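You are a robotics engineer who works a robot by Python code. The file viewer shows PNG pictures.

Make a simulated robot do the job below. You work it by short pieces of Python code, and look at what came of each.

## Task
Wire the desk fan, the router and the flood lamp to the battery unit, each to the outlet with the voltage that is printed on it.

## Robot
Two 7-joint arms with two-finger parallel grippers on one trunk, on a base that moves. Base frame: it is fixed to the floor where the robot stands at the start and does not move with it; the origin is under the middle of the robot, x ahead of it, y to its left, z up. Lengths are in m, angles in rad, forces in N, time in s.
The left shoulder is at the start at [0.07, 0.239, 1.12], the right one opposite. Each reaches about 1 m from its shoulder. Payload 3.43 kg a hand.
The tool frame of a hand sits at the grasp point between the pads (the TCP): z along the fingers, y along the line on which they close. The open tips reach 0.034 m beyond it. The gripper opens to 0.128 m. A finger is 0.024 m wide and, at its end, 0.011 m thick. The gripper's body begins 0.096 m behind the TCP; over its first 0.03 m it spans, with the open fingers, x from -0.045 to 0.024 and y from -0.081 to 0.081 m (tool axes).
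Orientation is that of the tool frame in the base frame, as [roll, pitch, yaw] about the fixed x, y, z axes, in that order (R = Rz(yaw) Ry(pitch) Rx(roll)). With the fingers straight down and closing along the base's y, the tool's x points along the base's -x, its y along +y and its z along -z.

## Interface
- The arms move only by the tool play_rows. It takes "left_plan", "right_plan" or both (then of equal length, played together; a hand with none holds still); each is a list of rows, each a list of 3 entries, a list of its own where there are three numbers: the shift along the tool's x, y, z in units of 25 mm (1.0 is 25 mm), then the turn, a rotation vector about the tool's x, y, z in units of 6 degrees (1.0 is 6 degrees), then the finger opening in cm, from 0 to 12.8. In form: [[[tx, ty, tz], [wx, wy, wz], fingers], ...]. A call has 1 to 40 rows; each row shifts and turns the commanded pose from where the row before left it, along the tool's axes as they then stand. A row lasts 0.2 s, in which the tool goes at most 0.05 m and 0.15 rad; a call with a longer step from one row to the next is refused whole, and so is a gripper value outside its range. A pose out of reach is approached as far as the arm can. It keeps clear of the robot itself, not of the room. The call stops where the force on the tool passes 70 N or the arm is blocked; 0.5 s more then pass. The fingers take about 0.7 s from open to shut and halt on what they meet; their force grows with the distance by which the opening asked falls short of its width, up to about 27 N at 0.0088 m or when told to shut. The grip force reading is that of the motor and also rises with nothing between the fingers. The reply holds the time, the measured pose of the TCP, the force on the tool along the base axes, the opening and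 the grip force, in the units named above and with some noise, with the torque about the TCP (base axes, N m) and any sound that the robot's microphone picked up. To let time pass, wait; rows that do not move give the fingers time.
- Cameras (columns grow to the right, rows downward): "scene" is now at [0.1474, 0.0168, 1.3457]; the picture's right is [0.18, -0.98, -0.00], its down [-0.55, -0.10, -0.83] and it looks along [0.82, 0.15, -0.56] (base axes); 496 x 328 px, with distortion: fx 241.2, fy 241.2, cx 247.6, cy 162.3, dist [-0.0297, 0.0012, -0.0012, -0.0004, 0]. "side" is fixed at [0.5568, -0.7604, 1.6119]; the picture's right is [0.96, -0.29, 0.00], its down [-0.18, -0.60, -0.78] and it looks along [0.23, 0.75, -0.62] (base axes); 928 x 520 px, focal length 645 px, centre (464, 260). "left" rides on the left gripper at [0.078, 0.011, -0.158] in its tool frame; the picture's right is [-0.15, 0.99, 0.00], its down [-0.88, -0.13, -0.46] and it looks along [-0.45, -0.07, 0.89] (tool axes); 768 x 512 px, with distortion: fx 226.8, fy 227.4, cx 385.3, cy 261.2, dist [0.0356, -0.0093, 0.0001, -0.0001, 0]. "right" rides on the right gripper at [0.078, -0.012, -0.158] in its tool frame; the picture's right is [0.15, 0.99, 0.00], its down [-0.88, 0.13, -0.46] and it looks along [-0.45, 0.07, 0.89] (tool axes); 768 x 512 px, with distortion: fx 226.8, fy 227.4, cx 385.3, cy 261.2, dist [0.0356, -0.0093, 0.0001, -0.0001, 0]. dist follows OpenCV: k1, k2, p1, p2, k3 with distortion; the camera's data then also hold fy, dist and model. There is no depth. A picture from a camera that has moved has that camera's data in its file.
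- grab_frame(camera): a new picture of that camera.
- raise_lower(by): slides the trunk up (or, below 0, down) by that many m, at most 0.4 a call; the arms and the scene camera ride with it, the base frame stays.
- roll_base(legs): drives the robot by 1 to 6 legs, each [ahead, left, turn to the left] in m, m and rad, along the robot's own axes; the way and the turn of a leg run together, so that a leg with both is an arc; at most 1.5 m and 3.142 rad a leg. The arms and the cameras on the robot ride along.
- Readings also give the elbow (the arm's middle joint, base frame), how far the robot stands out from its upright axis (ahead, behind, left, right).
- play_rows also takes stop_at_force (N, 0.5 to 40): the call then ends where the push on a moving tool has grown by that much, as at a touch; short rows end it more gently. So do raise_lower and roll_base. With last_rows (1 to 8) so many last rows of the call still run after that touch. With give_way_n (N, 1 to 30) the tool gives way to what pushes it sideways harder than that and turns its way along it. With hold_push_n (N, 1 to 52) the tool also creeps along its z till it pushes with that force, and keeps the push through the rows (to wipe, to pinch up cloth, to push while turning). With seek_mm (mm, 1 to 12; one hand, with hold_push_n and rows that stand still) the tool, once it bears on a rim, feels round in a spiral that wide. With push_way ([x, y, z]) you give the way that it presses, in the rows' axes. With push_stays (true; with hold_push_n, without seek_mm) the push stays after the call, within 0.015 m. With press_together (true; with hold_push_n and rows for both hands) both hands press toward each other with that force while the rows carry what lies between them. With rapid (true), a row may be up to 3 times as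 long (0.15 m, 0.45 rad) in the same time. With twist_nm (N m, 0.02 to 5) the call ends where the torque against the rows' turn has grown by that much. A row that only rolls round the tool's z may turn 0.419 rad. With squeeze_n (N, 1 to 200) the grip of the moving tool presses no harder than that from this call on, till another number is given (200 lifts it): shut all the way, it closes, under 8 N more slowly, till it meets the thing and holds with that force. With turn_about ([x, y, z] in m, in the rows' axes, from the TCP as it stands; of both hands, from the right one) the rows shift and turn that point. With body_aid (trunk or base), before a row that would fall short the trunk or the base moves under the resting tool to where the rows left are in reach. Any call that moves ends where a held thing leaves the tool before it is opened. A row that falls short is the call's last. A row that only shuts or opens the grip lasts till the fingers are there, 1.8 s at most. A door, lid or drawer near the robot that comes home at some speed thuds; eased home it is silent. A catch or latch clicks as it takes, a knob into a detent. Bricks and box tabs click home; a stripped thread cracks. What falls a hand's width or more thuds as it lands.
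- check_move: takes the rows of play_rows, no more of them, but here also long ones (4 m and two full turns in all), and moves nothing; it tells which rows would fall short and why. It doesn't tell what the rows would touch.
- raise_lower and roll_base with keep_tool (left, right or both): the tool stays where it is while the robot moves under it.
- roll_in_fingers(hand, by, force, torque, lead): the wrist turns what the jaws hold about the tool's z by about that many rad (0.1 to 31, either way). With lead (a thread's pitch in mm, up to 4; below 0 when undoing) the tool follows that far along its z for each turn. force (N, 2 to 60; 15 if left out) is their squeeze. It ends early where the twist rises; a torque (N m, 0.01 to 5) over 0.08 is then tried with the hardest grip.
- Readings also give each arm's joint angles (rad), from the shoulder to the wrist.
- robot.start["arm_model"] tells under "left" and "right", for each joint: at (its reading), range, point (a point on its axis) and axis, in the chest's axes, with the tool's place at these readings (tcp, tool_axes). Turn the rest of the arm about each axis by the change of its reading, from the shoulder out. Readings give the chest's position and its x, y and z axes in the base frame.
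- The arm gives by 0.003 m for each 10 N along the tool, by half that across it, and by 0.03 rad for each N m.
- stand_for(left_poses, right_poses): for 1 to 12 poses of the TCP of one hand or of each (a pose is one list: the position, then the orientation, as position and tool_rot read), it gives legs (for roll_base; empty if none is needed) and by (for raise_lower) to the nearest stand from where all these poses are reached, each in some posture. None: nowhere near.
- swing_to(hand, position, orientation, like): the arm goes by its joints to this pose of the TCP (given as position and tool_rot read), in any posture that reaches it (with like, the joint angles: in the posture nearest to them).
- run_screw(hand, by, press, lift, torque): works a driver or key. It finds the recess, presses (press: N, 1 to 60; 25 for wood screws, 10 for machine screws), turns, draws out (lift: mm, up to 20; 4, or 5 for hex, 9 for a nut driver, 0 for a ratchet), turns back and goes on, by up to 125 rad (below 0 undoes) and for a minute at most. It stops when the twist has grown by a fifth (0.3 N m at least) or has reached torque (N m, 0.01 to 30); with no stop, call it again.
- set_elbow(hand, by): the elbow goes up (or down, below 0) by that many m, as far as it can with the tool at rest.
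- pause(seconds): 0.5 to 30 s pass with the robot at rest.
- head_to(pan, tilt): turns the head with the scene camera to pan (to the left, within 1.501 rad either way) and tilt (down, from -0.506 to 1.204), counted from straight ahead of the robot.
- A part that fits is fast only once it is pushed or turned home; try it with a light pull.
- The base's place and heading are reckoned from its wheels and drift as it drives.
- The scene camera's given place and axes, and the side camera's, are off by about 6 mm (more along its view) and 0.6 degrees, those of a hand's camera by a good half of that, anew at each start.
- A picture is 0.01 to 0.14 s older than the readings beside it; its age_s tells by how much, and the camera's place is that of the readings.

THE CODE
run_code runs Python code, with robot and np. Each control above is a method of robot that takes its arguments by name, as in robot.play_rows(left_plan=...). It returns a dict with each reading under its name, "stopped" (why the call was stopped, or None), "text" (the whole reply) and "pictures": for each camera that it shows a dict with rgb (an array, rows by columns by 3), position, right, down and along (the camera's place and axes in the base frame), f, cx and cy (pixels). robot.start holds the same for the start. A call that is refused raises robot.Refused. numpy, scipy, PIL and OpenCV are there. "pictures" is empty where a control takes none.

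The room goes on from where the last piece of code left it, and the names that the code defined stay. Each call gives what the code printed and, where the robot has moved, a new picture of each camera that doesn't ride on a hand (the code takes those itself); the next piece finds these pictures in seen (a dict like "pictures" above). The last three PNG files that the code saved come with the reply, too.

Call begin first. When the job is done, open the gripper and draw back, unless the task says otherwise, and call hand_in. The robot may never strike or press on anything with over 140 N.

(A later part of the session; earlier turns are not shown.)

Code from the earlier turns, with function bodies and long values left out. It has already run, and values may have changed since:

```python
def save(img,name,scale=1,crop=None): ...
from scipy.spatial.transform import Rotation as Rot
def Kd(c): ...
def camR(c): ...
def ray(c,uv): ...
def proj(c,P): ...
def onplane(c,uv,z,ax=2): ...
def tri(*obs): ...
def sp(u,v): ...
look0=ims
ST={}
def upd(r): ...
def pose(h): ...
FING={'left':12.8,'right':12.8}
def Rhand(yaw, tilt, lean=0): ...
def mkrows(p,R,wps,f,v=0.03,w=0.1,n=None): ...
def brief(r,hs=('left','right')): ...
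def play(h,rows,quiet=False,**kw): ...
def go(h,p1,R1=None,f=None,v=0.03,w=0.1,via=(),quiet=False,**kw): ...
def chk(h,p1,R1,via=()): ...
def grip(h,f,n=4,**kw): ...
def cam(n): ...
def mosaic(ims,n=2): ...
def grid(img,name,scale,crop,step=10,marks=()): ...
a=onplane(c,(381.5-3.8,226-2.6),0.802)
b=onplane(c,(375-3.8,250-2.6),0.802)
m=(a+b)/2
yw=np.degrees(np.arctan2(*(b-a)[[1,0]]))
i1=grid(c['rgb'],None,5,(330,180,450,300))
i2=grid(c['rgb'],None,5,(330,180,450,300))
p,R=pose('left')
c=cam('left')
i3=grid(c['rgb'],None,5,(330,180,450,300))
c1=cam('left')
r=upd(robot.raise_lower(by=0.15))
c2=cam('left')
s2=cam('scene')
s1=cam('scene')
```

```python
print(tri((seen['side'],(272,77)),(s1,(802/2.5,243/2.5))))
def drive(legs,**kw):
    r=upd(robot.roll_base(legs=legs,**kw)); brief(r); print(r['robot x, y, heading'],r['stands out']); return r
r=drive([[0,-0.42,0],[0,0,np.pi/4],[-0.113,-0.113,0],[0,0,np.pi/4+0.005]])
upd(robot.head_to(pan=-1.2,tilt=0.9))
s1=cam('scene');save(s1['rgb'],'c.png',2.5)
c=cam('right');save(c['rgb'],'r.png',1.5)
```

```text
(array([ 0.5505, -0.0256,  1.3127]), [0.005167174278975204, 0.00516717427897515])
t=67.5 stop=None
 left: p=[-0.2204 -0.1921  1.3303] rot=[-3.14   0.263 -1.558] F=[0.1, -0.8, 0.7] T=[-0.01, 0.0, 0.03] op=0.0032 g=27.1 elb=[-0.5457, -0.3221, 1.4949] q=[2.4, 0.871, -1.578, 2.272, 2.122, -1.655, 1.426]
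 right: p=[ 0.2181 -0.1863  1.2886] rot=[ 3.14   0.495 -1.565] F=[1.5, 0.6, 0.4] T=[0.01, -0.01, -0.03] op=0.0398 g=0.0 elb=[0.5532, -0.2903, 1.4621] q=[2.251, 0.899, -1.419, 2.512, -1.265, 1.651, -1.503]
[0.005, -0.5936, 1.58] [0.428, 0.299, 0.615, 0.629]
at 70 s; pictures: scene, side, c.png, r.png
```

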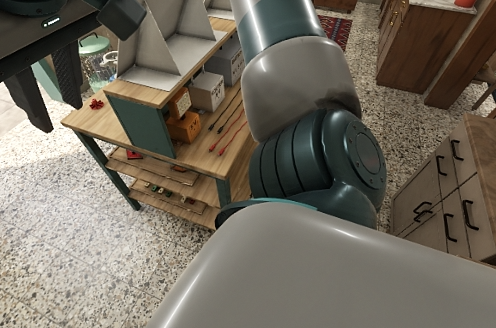

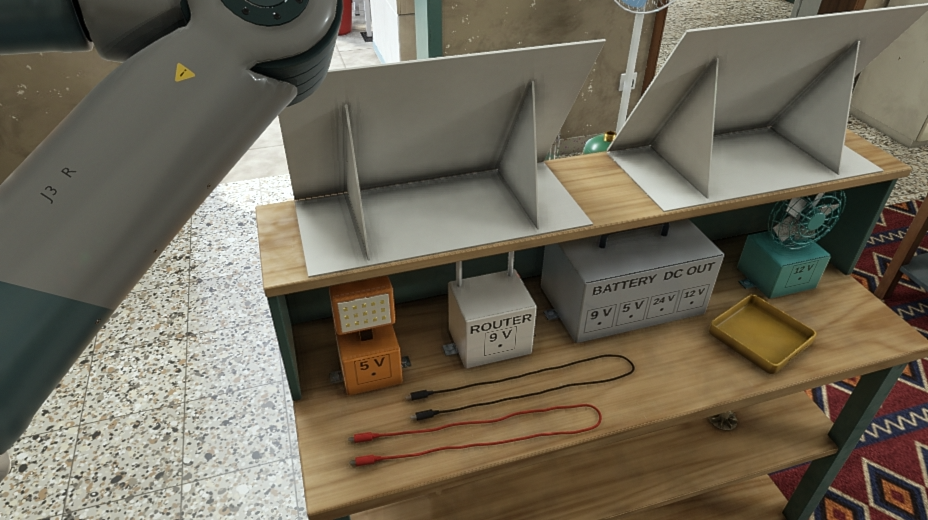

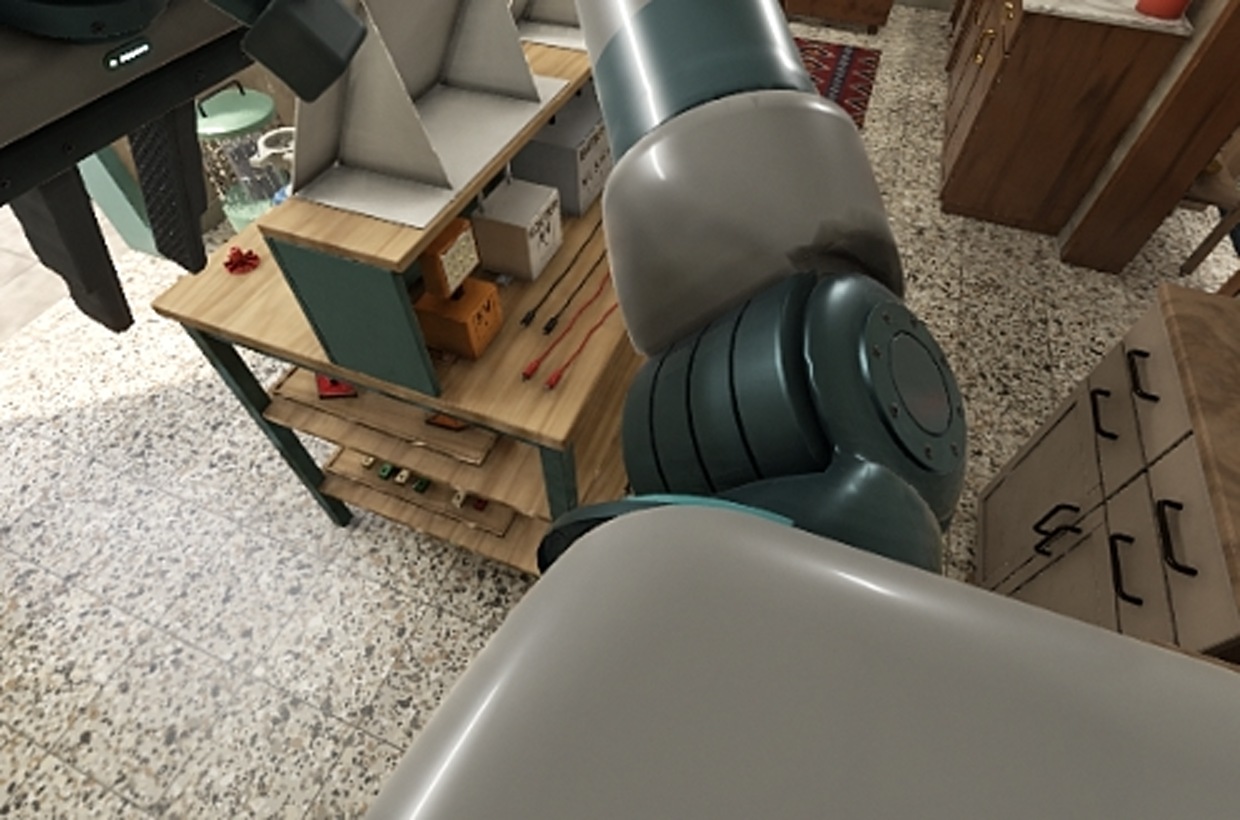

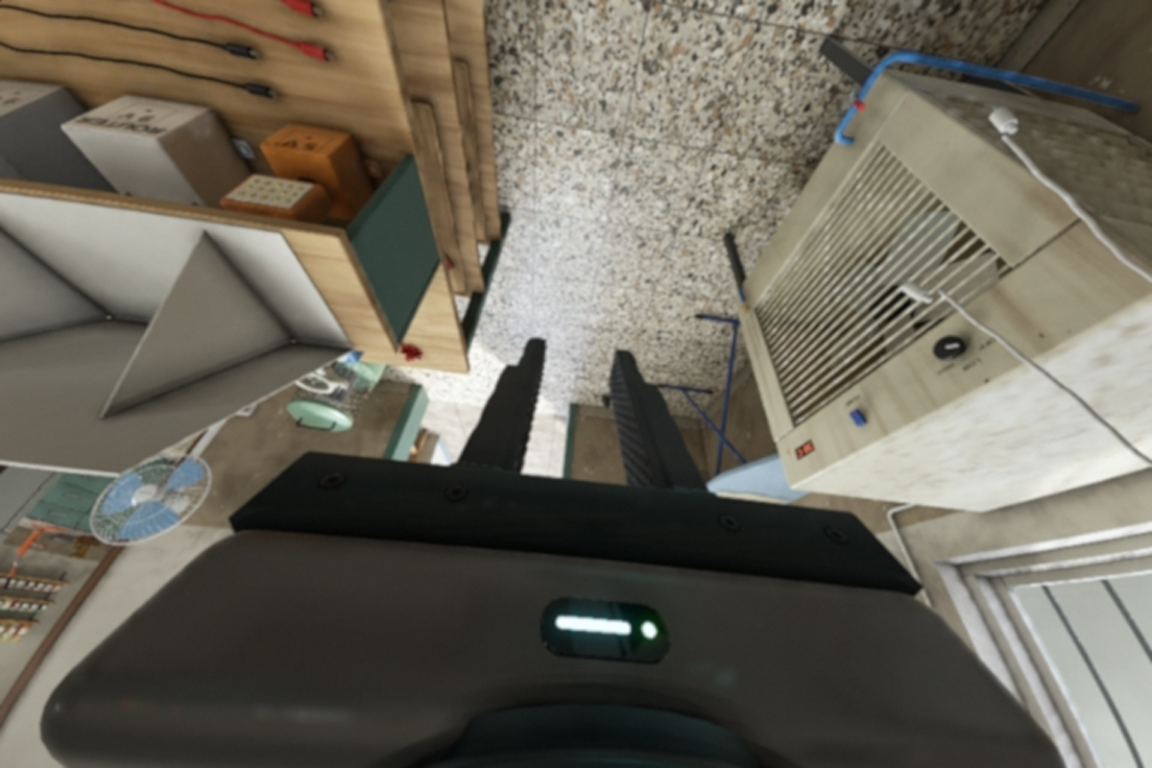

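```python
print(onplane(s1,(566/2.5,440/2.5),0.8),onplane(s1,(152/2.5,300/2.5),0.8),onplane(s1,(399/2.5,262/2.5),1.045))
print('cab corner',tri((s1,(1162/2.5,285/2.5)),(look0[0],(657/2.5,258/2.5))),tri((s1,(1238/2.5,652/2.5)),(look0[0],(895/2.5,362/2.5))))
print('cab2 corner',onplane(look0[0],(884/2.5,392/2.5),0.72),onplane(look0[1],(945/2.5,413/2.5),0.72))
r=drive([[-0.03,0,-0.009],[0,-0.5,0]])
upd(robot.head_to(pan=-0.4,tilt=1.1))
s1=cam('scene');save(s1['rgb'],'c.png',2.5)
c=cam('right');save(c['rgb'],'r.png',1.5)
```

```text
[ 0.4889 -0.265   0.8   ] [0.4871 0.5028 0.8   ] [ 0.4892 -0.0763  1.045 ]
cab corner (array([ 1.2241, -1.1176,  0.7704]), [0.0003131175734285861, 0.00031311757342845215]) (array([ 0.5425, -1.1201,  0.7536]), [0.008035189137366594, 0.008035189137366672])
cab2 corner [ 0.5314 -1.0649  0.72  ] [-0.4205 -1.0522  0.72  ]
t=75.9 stop=None
 left: p=[ 0.2835 -0.2168  1.3294] rot=[-3.136  0.263 -1.57 ] F=[-0.3, -0.8, -0.9] T=[-0.03, 0.0, -0.01] op=0.0032 g=26.9 elb=[-0.0393, -0.345, 1.4935] q=[2.4, 0.873, -1.578, 2.272, 2.122, -1.655, 1.426]
 right: p=[ 0.7217 -0.2174  1.2903] rot=[-3.14   0.496 -1.577] F=[0.6, -1.4, -0.3] T=[0.01, 0.0, -0.02] op=0.0398 g=0.1 elb=[1.0587, -0.3252, 1.4623] q=[2.251, 0.899, -1.419, 2.512, -1.265, 1.651, -1.503]
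[0.5039, -0.6216, 1.568] [0.428, 0.299, 0.618, 0.625]
at 78 s; pictures: scene, side, c.png, r.png
```

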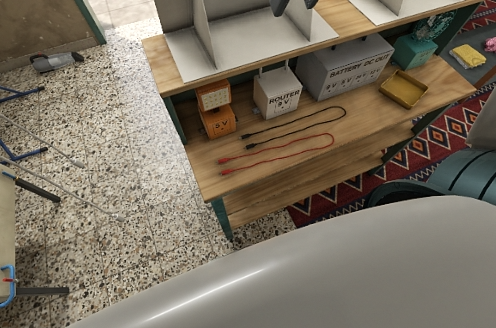

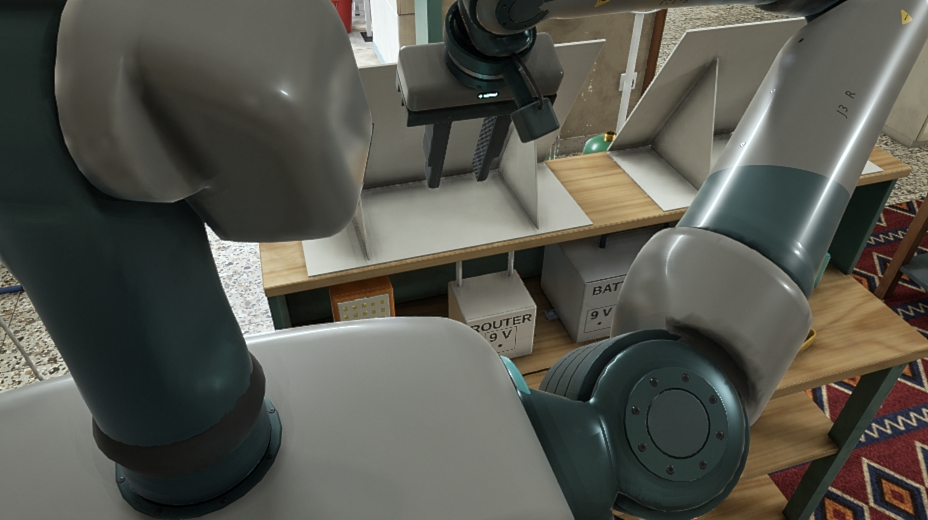

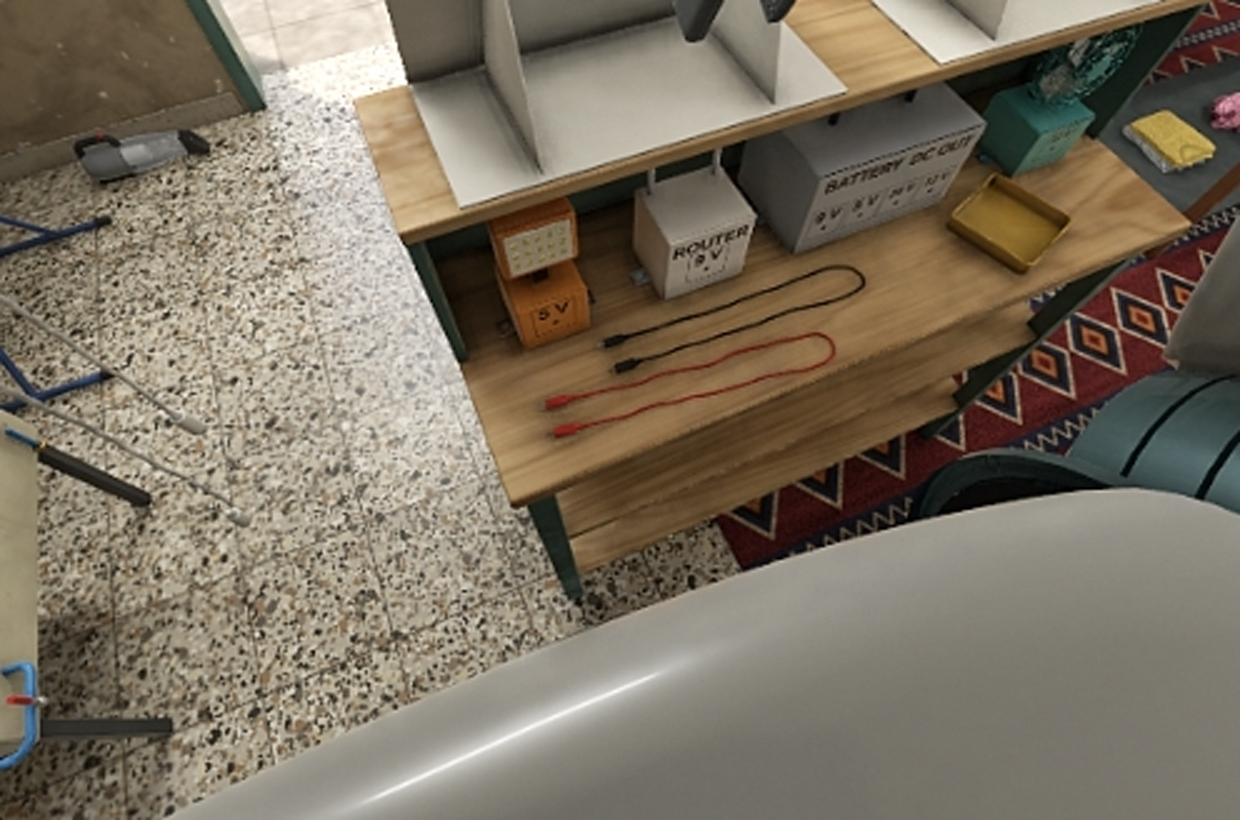

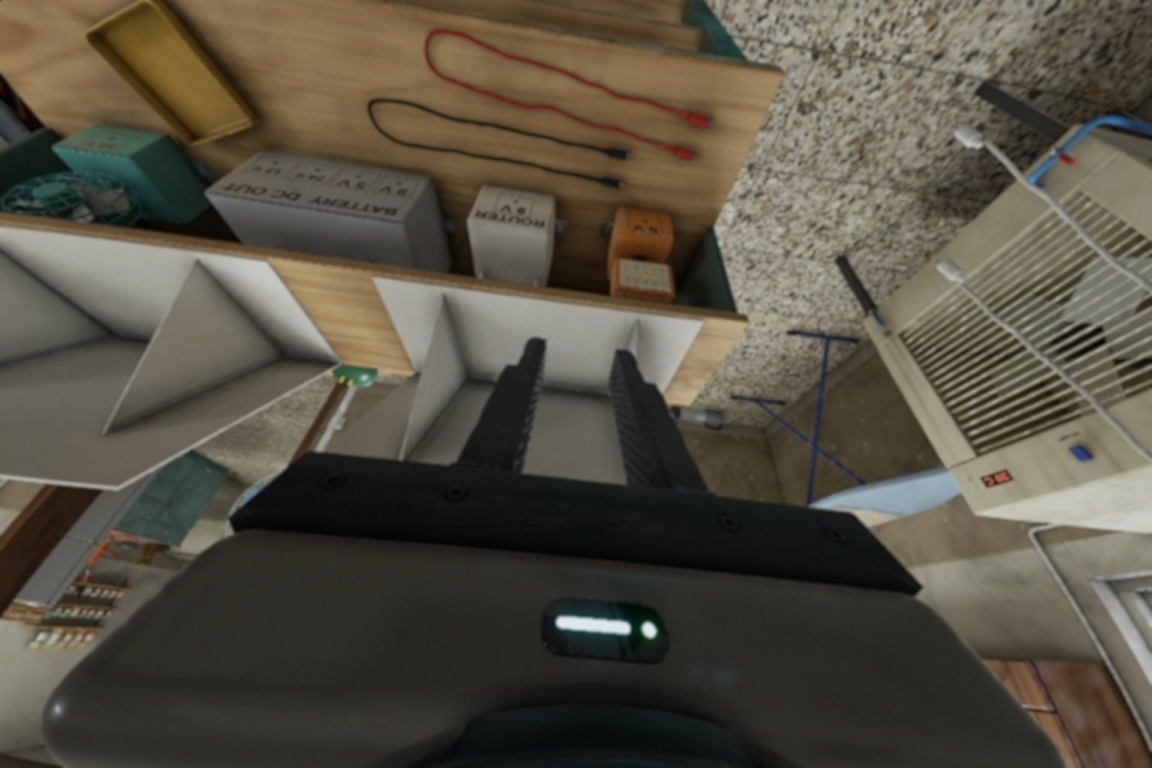

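```python
lo=tri((s1,(241/2.5,519/2.5)),(c,(967/1.5,137/1.5)));print(lo,tri((s1,(193/2.5,426/2.5)),(c,(950/1.5,270/1.5))))
assert lo[0][2]>0.85
r=drive([[0,-0.4,0],[-0.10,-0.35,0]])
upd(robot.head_to(pan=0,tilt=0.95))
s1=cam('scene');save(s1['rgb'],'c.png',2.5)
c=cam('right');cl=cam('left');save(mosaic([cl['rgb'][::-1,::-1],c['rgb'][::-1,::-1]]),'r.png',1.2)
```

```text
(array([ 0.2682, -0.2258,  0.8754]), [0.025275813953600845, 0.025275813953600897]) (array([ 0.2672, -0.1471,  0.9796]), [0.004429499787789781, 0.004429499787789867])
t=85.6 stop=None
 left: p=[ 1.0307 -0.32    1.3319] rot=[-3.141  0.264 -1.555] F=[-0.1, 0.2, -0.5] T=[0.0, -0.04, -0.01] op=0.0032 g=26.9 elb=[0.7086, -0.4372, 1.4892] q=[2.36, 0.862, -1.6, 2.236, 2.082, -1.651, 1.391]
 right: p=[ 1.4706 -0.3126  1.291 ] rot=[-3.14   0.498 -1.564] F=[0.2, -0.6, -0.1] T=[0.0, 0.0, -0.01] op=0.0398 g=0.1 elb=[1.8052, -0.4067, 1.4484] q=[2.208, 0.897, -1.447, 2.477, -1.318, 1.648, -1.543]
[1.2574, -0.7149, 1.59] [0.426, 0.303, 0.614, 0.626]
at 88 s; pictures: scene, side, c.png, r.png
```

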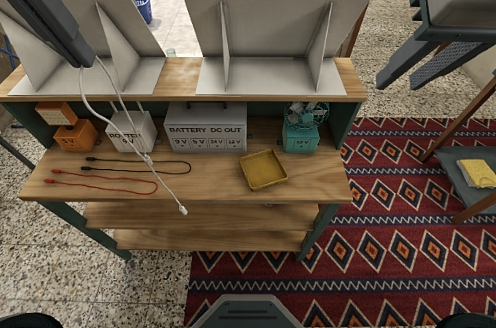

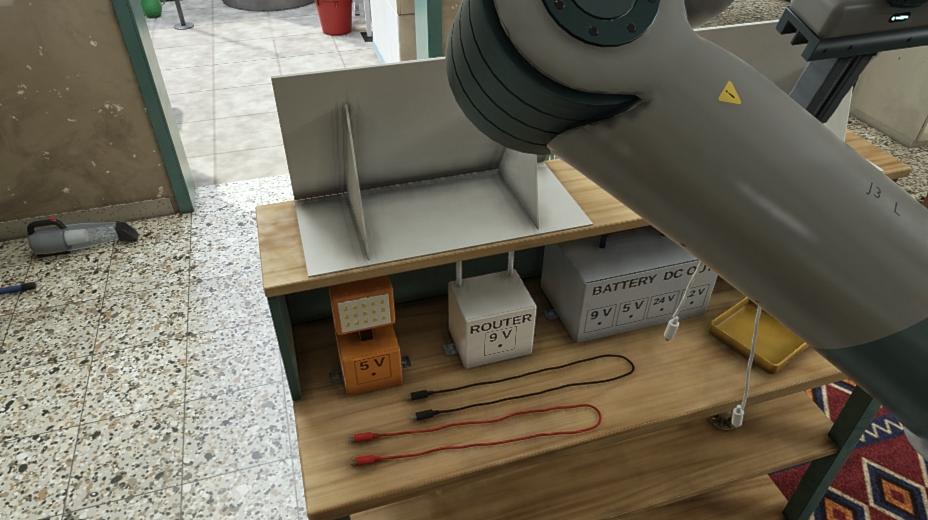

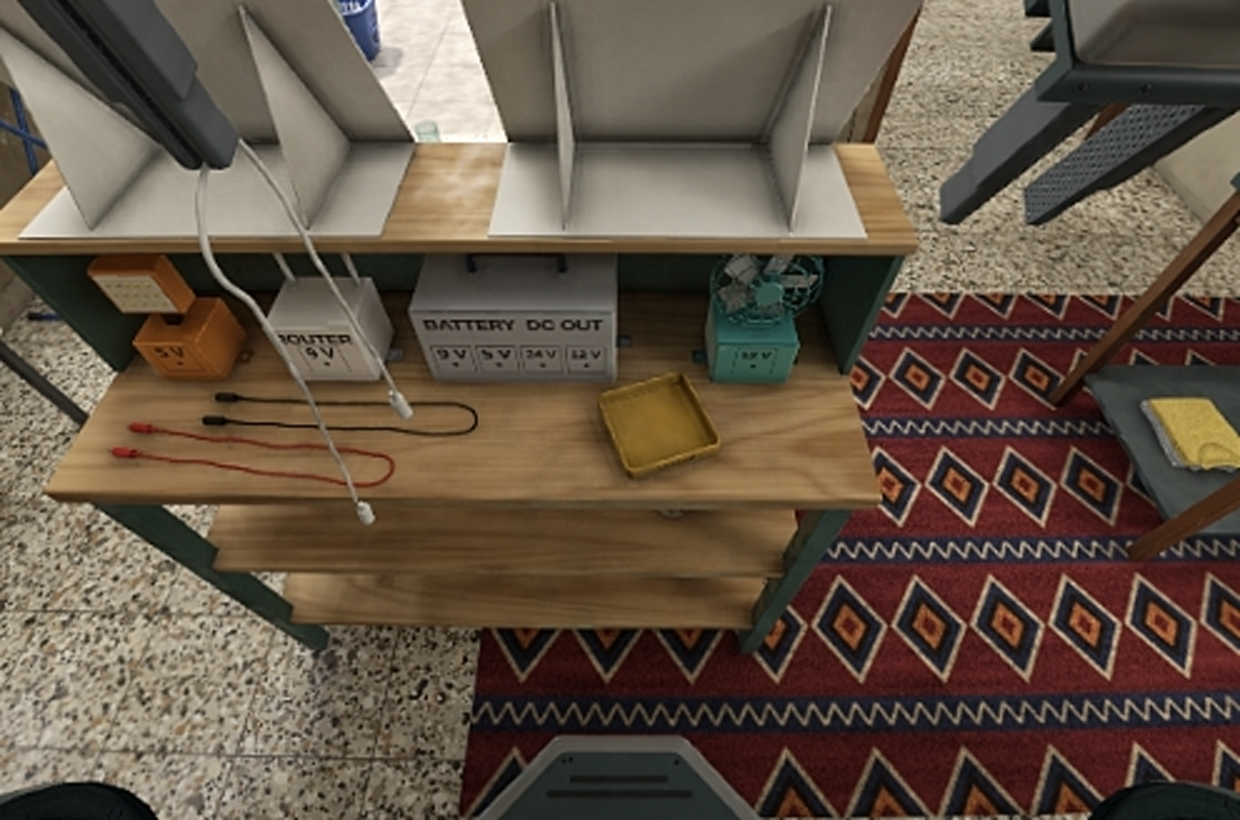

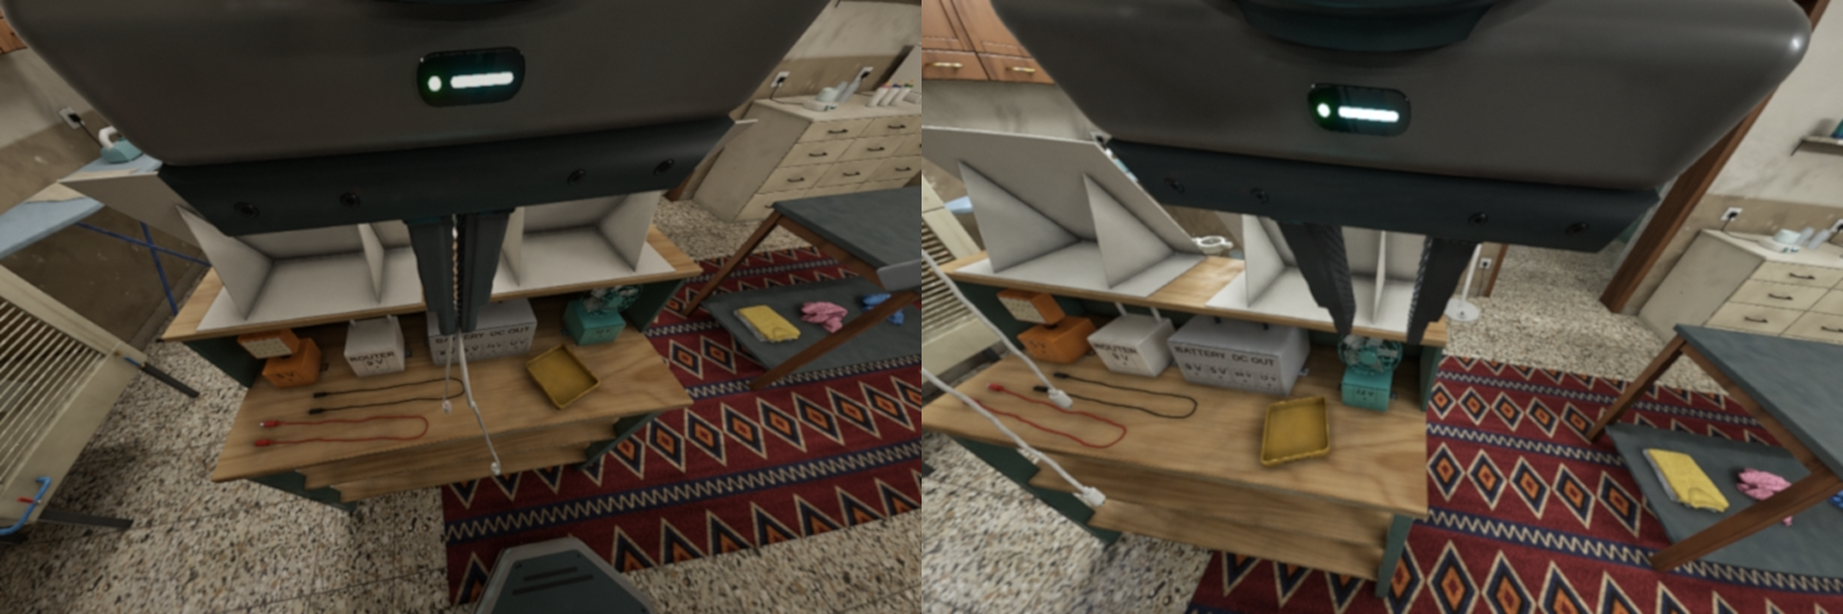

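```python
f=lambda u,v:(u/2.5,v/2.5)
fr=lambda u,v:(767-(u/1.2-768),511-v/1.2)
fl=lambda u,v:(767-(u/1.2),511-v/1.2)
print('long',tri((s1,f(366,513)),(c,fr(1094,497)),(cl,fl(495,467))))
print('short',tri((s1,f(402,405)),(c,fr(1060,398)),(cl,fl(447,406))))
for n,uv in dict(cornerL=(47,492),cornerR=(880,501),batL=(435,380),batR=(616,380),fanL=(713,382),fanR=(789,382),bkloop=(477,418),rdloop=(394,466)).items(): print(n,onplane(s1,f(*uv),0.8))
print('tray',tri((s1,f(599,397)),(c,fr(1268,400)),(cl,fl(526,361))),tri((s1,f(680,373)),(c,fr(1325,398)),(cl,fl(564,346))),tri((s1,f(720,440)),(c,fr(1329,452)),(cl,fl(600,383))),tri((s1,f(630,472)),(c,fr(1260,463)),(cl,fl(559,403))))
print('shelf',onplane(s1,f(918,243),1.045),onplane(s1,f(10,243),1.045))
```

```text
long (array([ 1.055 , -0.3424,  0.9205]), [0.0543494133899078, 0.03673822684898436, 0.021737432848297024])
short (array([ 1.0184, -0.2601,  1.0024]), [0.019265271662782975, 0.009661682488941068, 0.011717887336486418])
cornerL [ 0.5152 -0.2622  0.8   ]
cornerR [ 1.578  -0.2583  0.8   ]
batL [ 0.9844 -0.0714  0.8   ]
batR [ 1.2445 -0.0682  0.8   ]
fanL [ 1.3835 -0.0701  0.8   ]
fanR [ 1.4927 -0.0688  0.8   ]
bkloop [ 1.0551 -0.1374  0.8   ]
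rdloop [ 0.9585 -0.2151  0.8   ]
tray (array([ 1.2179, -0.1039,  0.8223]), [0.010515106284343012, 0.0059043827472465655, 0.005358613615186932]) (array([ 1.3359, -0.0635,  0.8124]), [0.0007201343337695801, 0.0002660727080352864, 0.0009322908242258719]) (array([ 1.3817, -0.1788,  0.8121]), [0.001555713453115485, 0.003775320736447639, 0.0024831742074919423]) (array([ 1.262 , -0.2219,  0.8161]), [0.006760160605792348, 0.004824026082421718, 0.00958152801011673])
shelf [ 1.5827 -0.0652  1.045 ] [ 0.5504 -0.0726  1.045 ]
at 88 s; pictures: none, as the robot has not moved
```

```python
go('left',[1.04,-0.19,1.31],Rhand(90,15),v=0.01)
go('right',[1.50,-0.27,1.15],Rhand(120,30),v=0.03)
upd(robot.pause(seconds=6))
s1=cam('scene');save(s1['rgb'],'c.png',2.5)
c=cam('right');cl=cam('left');sd=cam('side')
save(mosaic([cl['rgb'],c['rgb']]),'r.png',1.2)
```

```text
t=93.8 stop=None
 left: p=[ 1.0393 -0.1895  1.3107] rot=[ 3.14   0.261 -1.564] F=[-0.1, 0.1, 0.9] T=[-0.04, -0.02, 0.02] op=0.0032 g=27.3 elb=[0.742, -0.3766, 1.4691] q=[2.189, 0.756, -1.67, 1.944, 1.876, -1.614, 1.175]
  ** left joints allow a turn about the tool's z of: [4.189, -1.92]
t=95.1 stop=None
 right: p=[ 1.4712 -0.3085  1.2858] rot=[-3.14   0.497 -1.553] F=[-0.1, -0.6, -0.2] T=[-0.01, -0.03, 0.01] op=0.0398 g=0.1 elb=[1.8087, -0.4055, 1.4435] q=[2.19, 0.901, -1.45, 2.477, -1.34, 1.644, -1.557]
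  ** right hand out of reach, approached as far as the arm can: row 1 (row 1: joint 4 at its end (1 is at the shoulder); short by 0.023 m and 0.07 rad) | right joints allow a turn about the tool's z of: [4.538, -1.571]
  !! off by 144.1 mm 29.1 deg
at 102 s; pictures: scene, side, c.png, r.png
```

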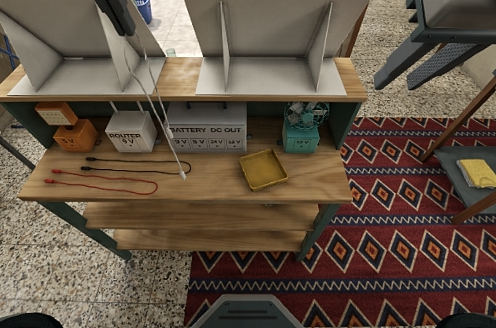

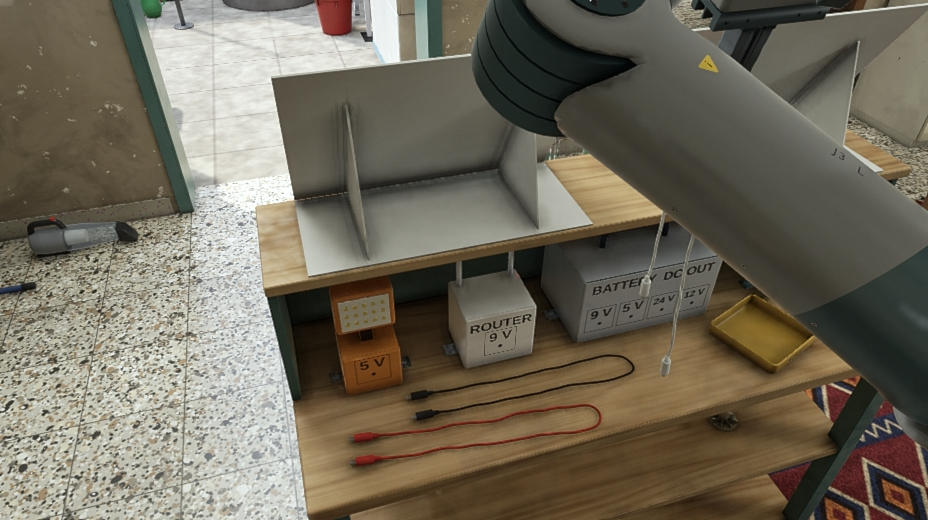

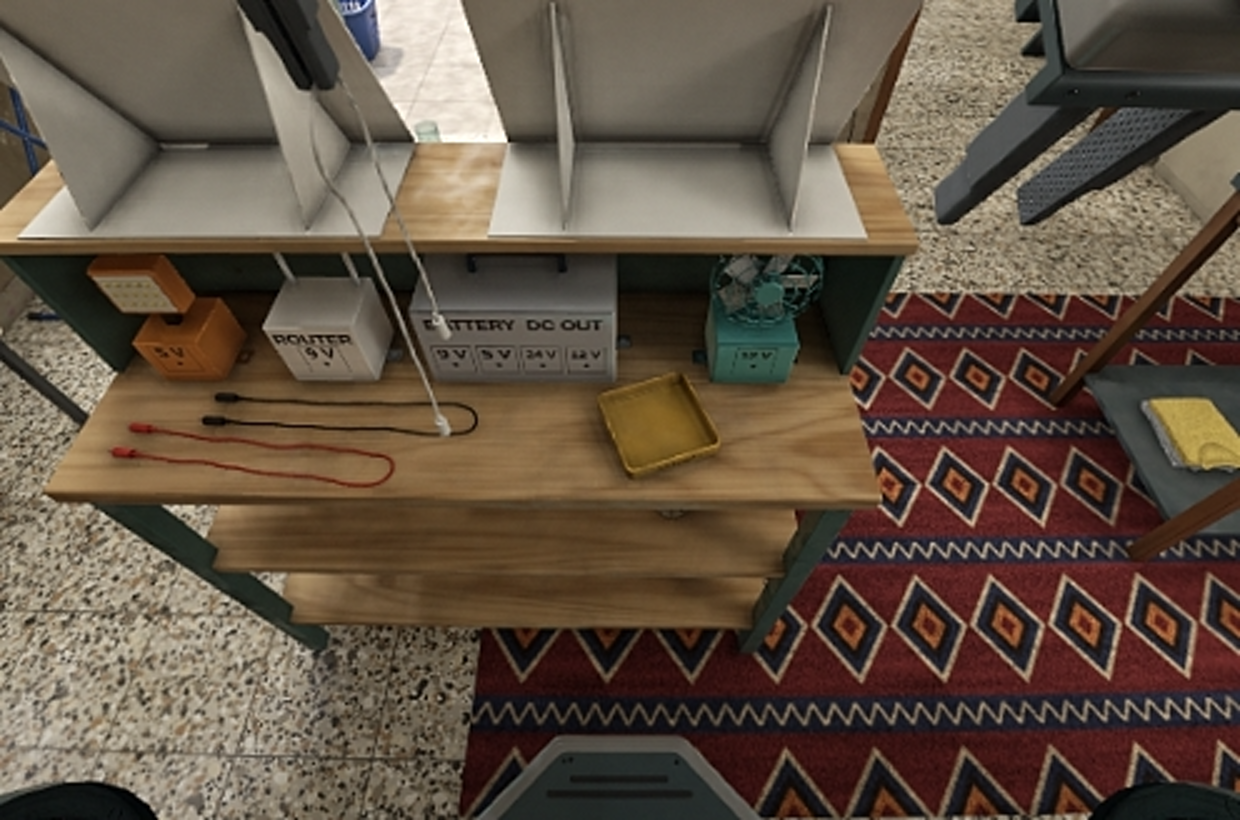

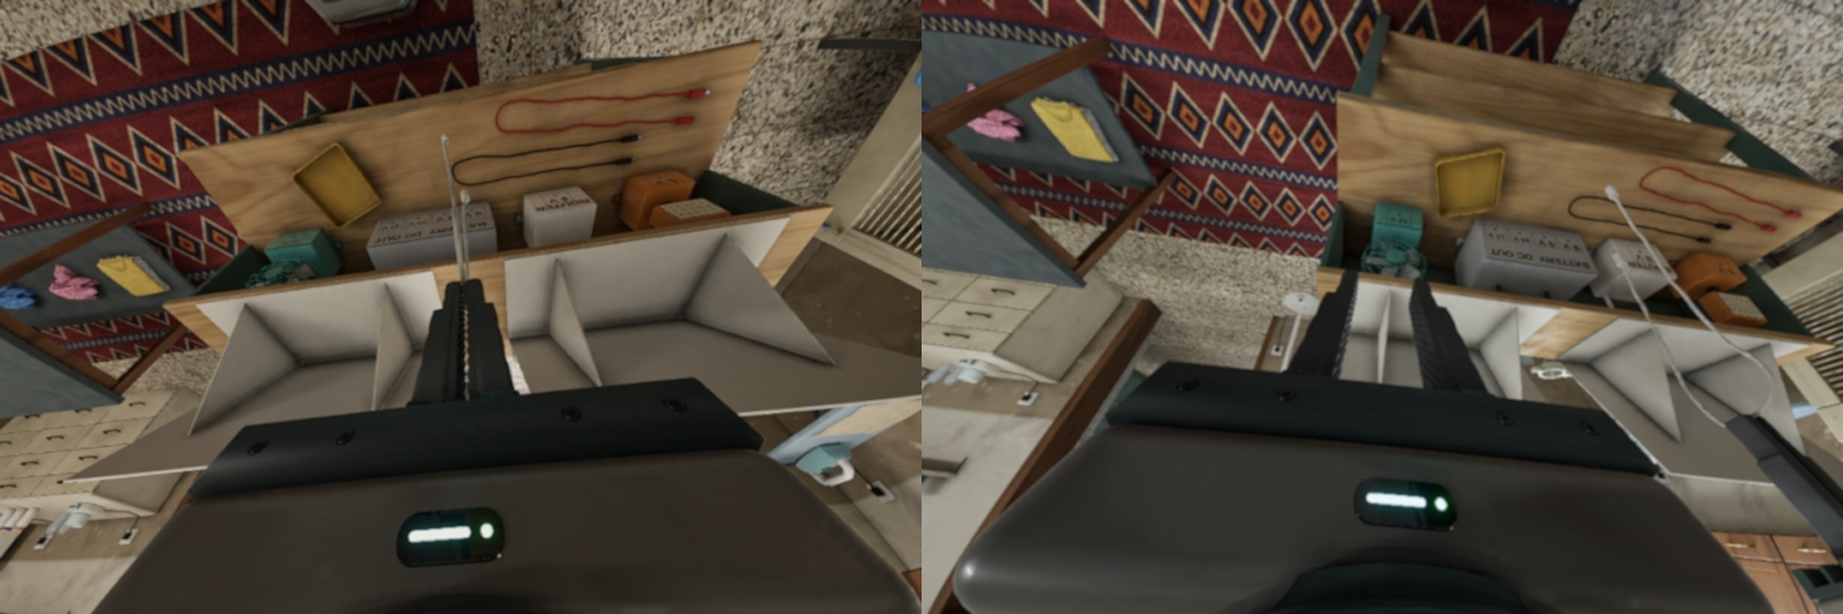

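```python
print('long',tri((s1,f(444,426)),(c,(1612/1.2-768,193/1.2)),(cl,(445/1.2,142/1.2))))
print('short',tri((s1,f(441,326)),(cl,(465/1.2,198/1.2))))
chk('right',[1.68,-0.27,1.15],Rhand(130,30),via=[([1.68,-0.27,1.29],Rhand(90,20))])
go('right',[1.68,-0.27,1.15],Rhand(130,30),via=[([1.68,-0.27,1.29],Rhand(90,20))])
print(ST['chest position'])
```

```text
long (array([ 1.0473, -0.207 ,  0.8763]), [0.0073022247695247984, 0.005509618786392855, 0.0036625508414089816])
short (array([ 1.0358, -0.1317,  0.9667]), [0.009811918745845374, 0.0098119187458454])
right hand would fall short: row 6 (row 6: joint 7 at its end (1 is at the shoulder); short by 0.025 m and 0.122 rad; another posture of the arm reaches the last pose; with body_aid the robot looks for a place from which the rows are in reach)
t=107.7 stop=None
 right: p=[ 1.6787 -0.2696  1.176 ] rot=[ 3.132  0.495 -1.005] F=[0.9, -0.8, -0.3] T=[0.0, 0.02, 0.0] op=0.0398 g=0.0 elb=[1.9235, -0.6102, 1.2837] q=[1.845, 1.583, -1.513, 2.241, -1.408, 1.351, -3.012]
  ** right hand out of reach, approached as far as the arm can: row 15 (row 15: joint 7 at its end (1 is at the shoulder); short by 0.008 m and 0.035 rad) | right joints allow a turn about the tool's z of: [5.934, 0.0]
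  !! off by 26.0 mm 7.5 deg
[1.2575, -0.736, 1.2761]
at 108 s; pictures: scene, side
```

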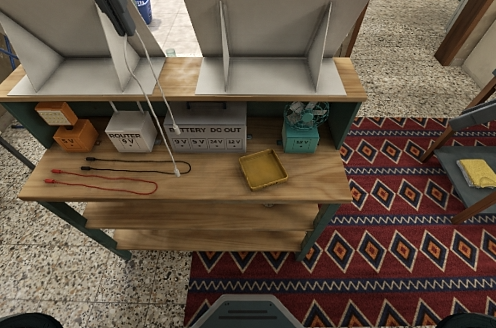

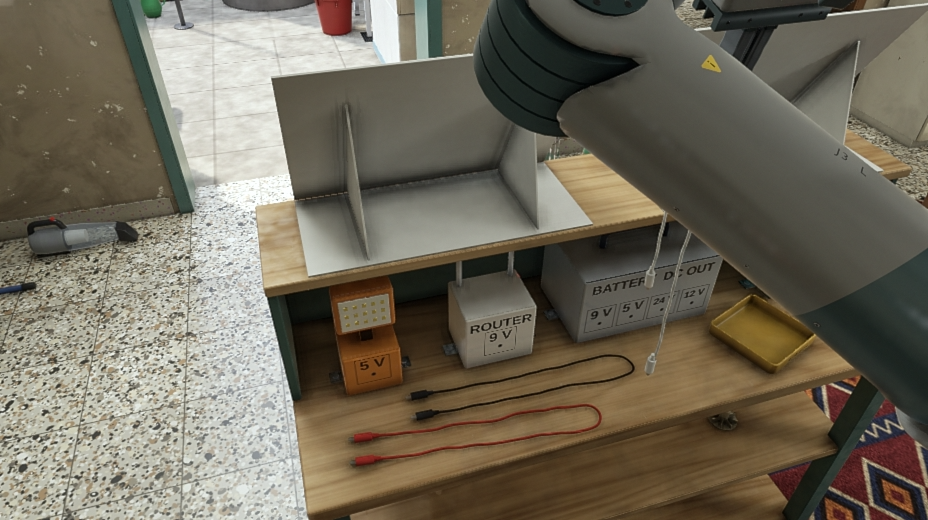

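```python
go('right',[1.66,-0.27,1.15],Rhand(100,30))
r=drive([[0,-0.15,-0.019]])
chk('left',[1.14,-0.19,0.87],Rhand(45,15),via=[([1.50,-0.195,1.31],Rhand(45,15)),([1.50,-0.195,1.26],Rhand(45,15))])
```

```text
t=111.3 stop=None
 right: p=[ 1.6598 -0.2704  1.1493] rot=[ 3.141  0.52  -1.396] F=[-0.3, -0.1, 0.1] T=[0.02, 0.01, 0.02] op=0.0398 g=0.0 elb=[1.9225, -0.5938, 1.2852] q=[1.785, 1.545, -1.52, 2.429, -1.707, 1.361, -2.395]
  ** right joints allow a turn about the tool's z of: [5.411, -0.524]
t=113.5 stop=None
 left: p=[ 1.2035 -0.184   1.3089] rot=[-3.141  0.264 -1.584] F=[-0.1, -0.8, -0.1] T=[0.0, 0.03, 0.02] op=0.0032 g=26.4 elb=[0.9021, -0.3653, 1.4634] q=[2.189, 0.756, -1.67, 1.944, 1.876, -1.614, 1.175]
 right: p=[ 1.8212 -0.2773  1.1501] rot=[-3.14   0.523 -1.413] F=[-0.3, 0.0, -0.9] T=[-0.01, -0.05, 0.02] op=0.0398 g=0.0 elb=[2.0755, -0.6038, 1.2874] q=[1.785, 1.545, -1.52, 2.428, -1.705, 1.36, -2.398]
[1.4089, -0.7142, 1.564] [0.548, 0.303, 0.582, 0.741]
every row is in reach
at 114 s; pictures: scene, side
```

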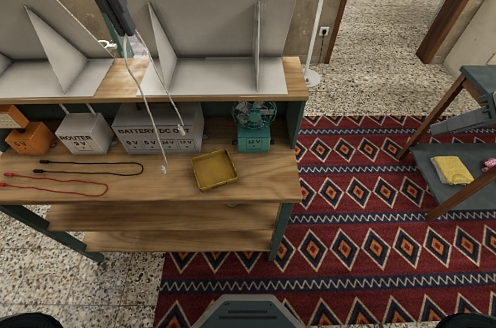

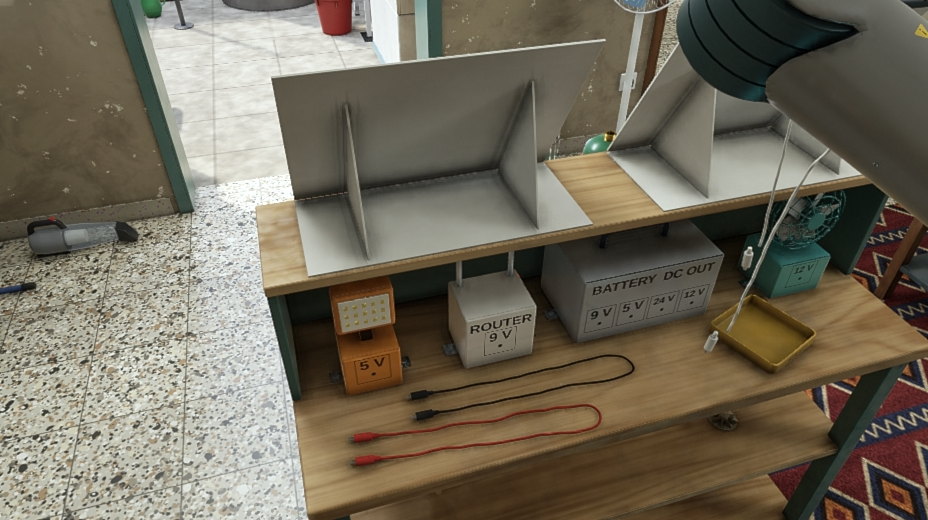

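```python
def gos(h,p1,R1=None,N=15,f=None,quiet=False,**kw):
    p,R=pose(h); p1=np.array(p1,float)
    if R1 is None: R1=R
    if f is not None: FING[h]=f
    rv=Rot.from_matrix(R.T@R1).as_rotvec()
    s=(1-np.cos(np.linspace(0,np.pi,N+1)[1:]))/2
    wps=[(p+(p1-p)*k,R@Rot.from_rotvec(rv*k).as_matrix()) for k in s]
    r=play(h,mkrows(p,R,wps,FING[h],0.048,0.14),quiet,**kw)
    pe,Re=pose(h); e=np.linalg.norm(pe-p1); a=np.degrees(Rot.from_matrix(Re.T@R1).magnitude())
    if e>0.003 or a>1.5: print(f'  !! off by {e*1000:.1f} mm {a:.1f} deg')
    return r
gos('left',[1.51,-0.19,1.31],Rhand(45,15),N=30)
upd(robot.pause(seconds=15))
s1=cam('scene');save(s1['rgb'],'c.png',2.5)
c=cam('right');cl=cam('left');sd=cam('side')
save(mosaic([cl['rgb'],c['rgb']]),'r.png',1.2)
```

```text
t=122.8 stop=None
 left: p=[ 1.51   -0.19    1.3094] rot=[ 3.136  0.266 -2.355] F=[-0.7, 0.8, -0.5] T=[0.04, 0.0, 0.0] op=0.0032 g=26.9 elb=[1.1337, -0.2642, 1.4758] q=[2.061, 0.171, -1.515, 1.62, 1.901, -1.48, 0.716]
  ** left joints allow a turn about the tool's z of: [3.84, -2.793]
at 139 s; pictures: scene, side, c.png, r.png
```

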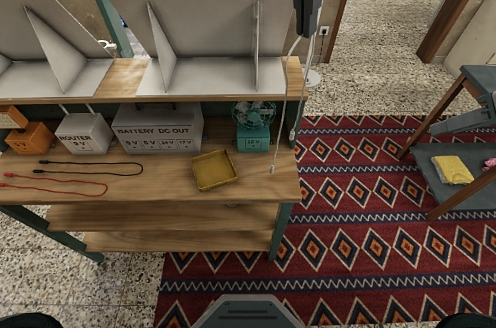

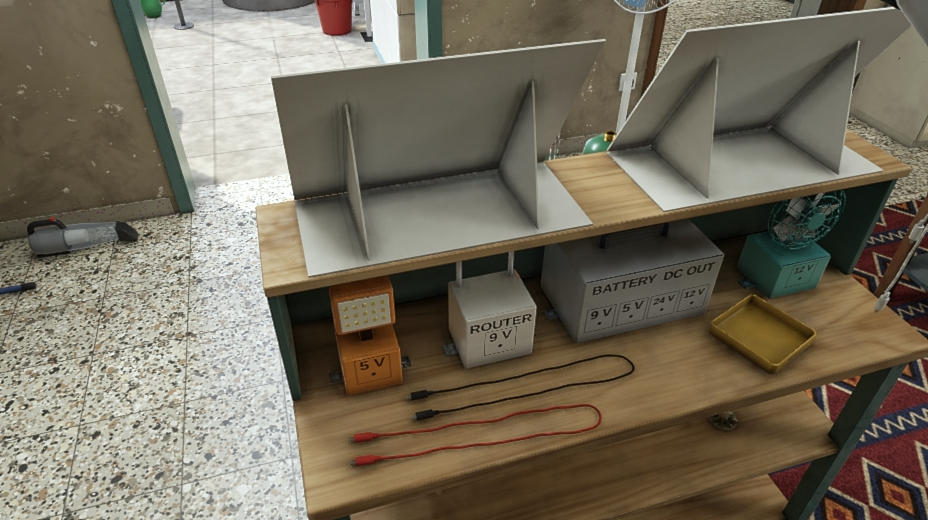

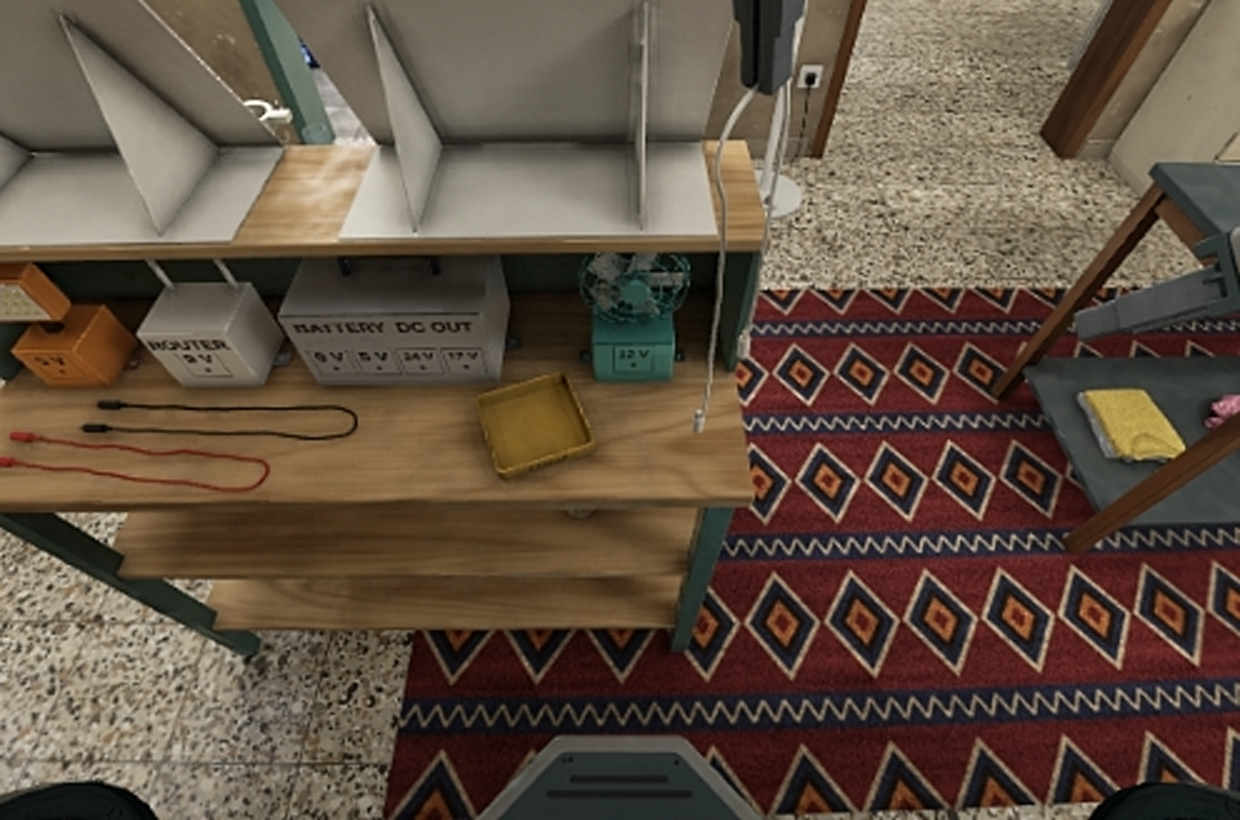

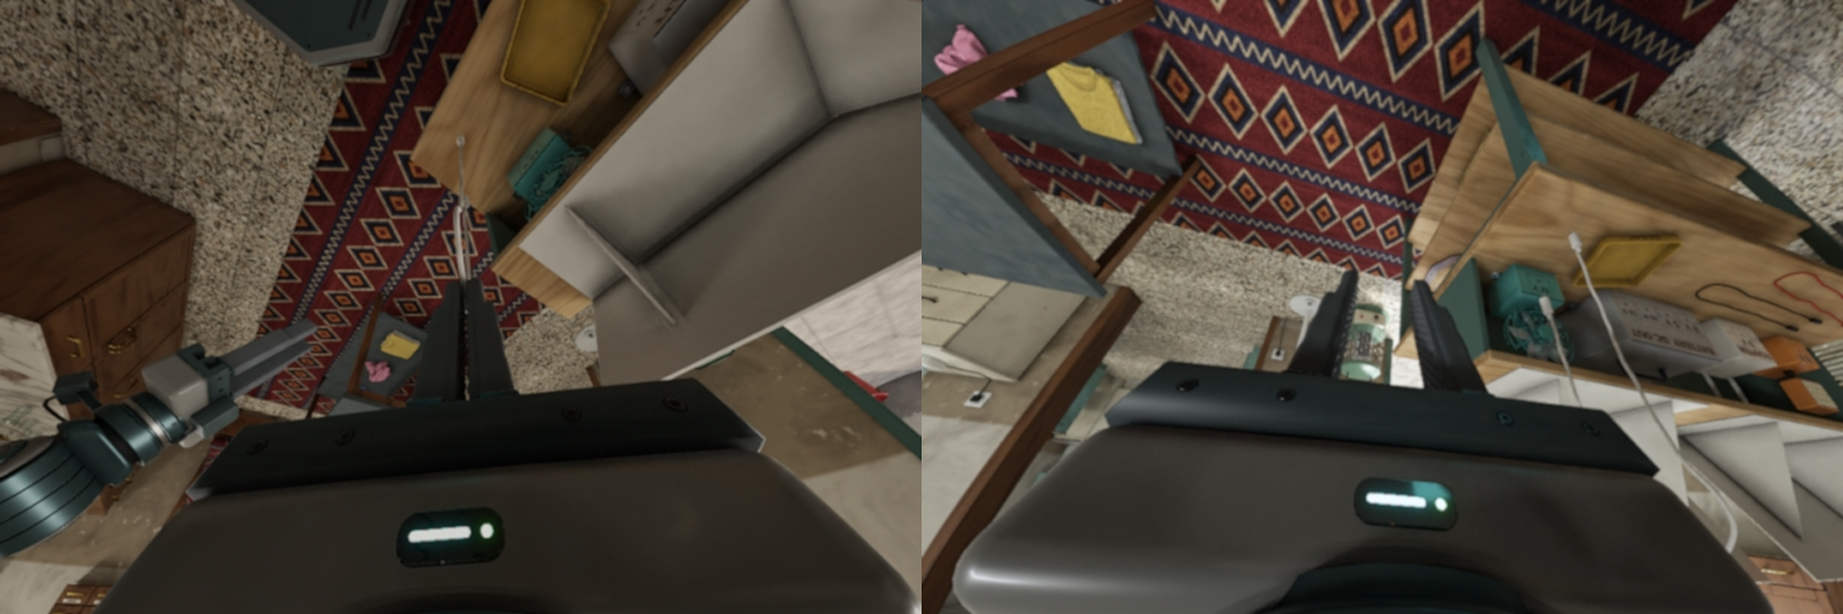

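```python
print('long',tri((s1,f(699,422)),(c,(1575/1.2-768,242/1.2)),(cl,(460/1.2,143/1.2))))
print('short',tri((s1,f(743,346)),(c,(1546/1.2-768,308/1.2)),(cl,(467/1.2,208/1.2))))
print(onplane(s1,f(752,498),0.8),onplane(s1,f(596,380),0.8),onplane(s1,f(672,380),0.8))
go('left',[1.42,-0.185,1.17],Rhand(45,15),v=0.008,via=[([1.53,-0.18,1.27],Rhand(45,15))])
upd(robot.pause(seconds=1))
s1=cam('scene');c=cam('right');cl=cam('left')
save(s1['rgb'],'c.png',5,(150,60,350,230))
save(c['rgb'],'r.png',4,(440,110,740,350))
```

```text
long (array([ 1.4979, -0.1951,  0.8811]), [0.013620224152689934, 0.0068317900238387425, 0.013213264121606635])
short (array([ 1.5439, -0.1512,  0.9861]), [0.01698663420546704, 0.007948452111293103, 0.014329129494564604])
[ 1.5811 -0.2572  0.8   ] [ 1.3835 -0.0663  0.8   ] [ 1.4924 -0.0673  0.8   ]
t=146.3 stop=None
 left: p=[ 1.4192 -0.1854  1.1687] rot=[-3.139  0.254 -2.359] F=[0.4, -0.5, -1.1] T=[0.02, -0.01, 0.01] op=0.0032 g=26.8 elb=[1.0396, -0.2529, 1.3976] q=[1.885, 0.394, -1.644, 1.936, 1.7, -1.325, 0.766]
  ** left joints allow a turn about the tool's z of: [3.84, -2.793]
at 147 s; pictures: scene, side, c.png, r.png
```

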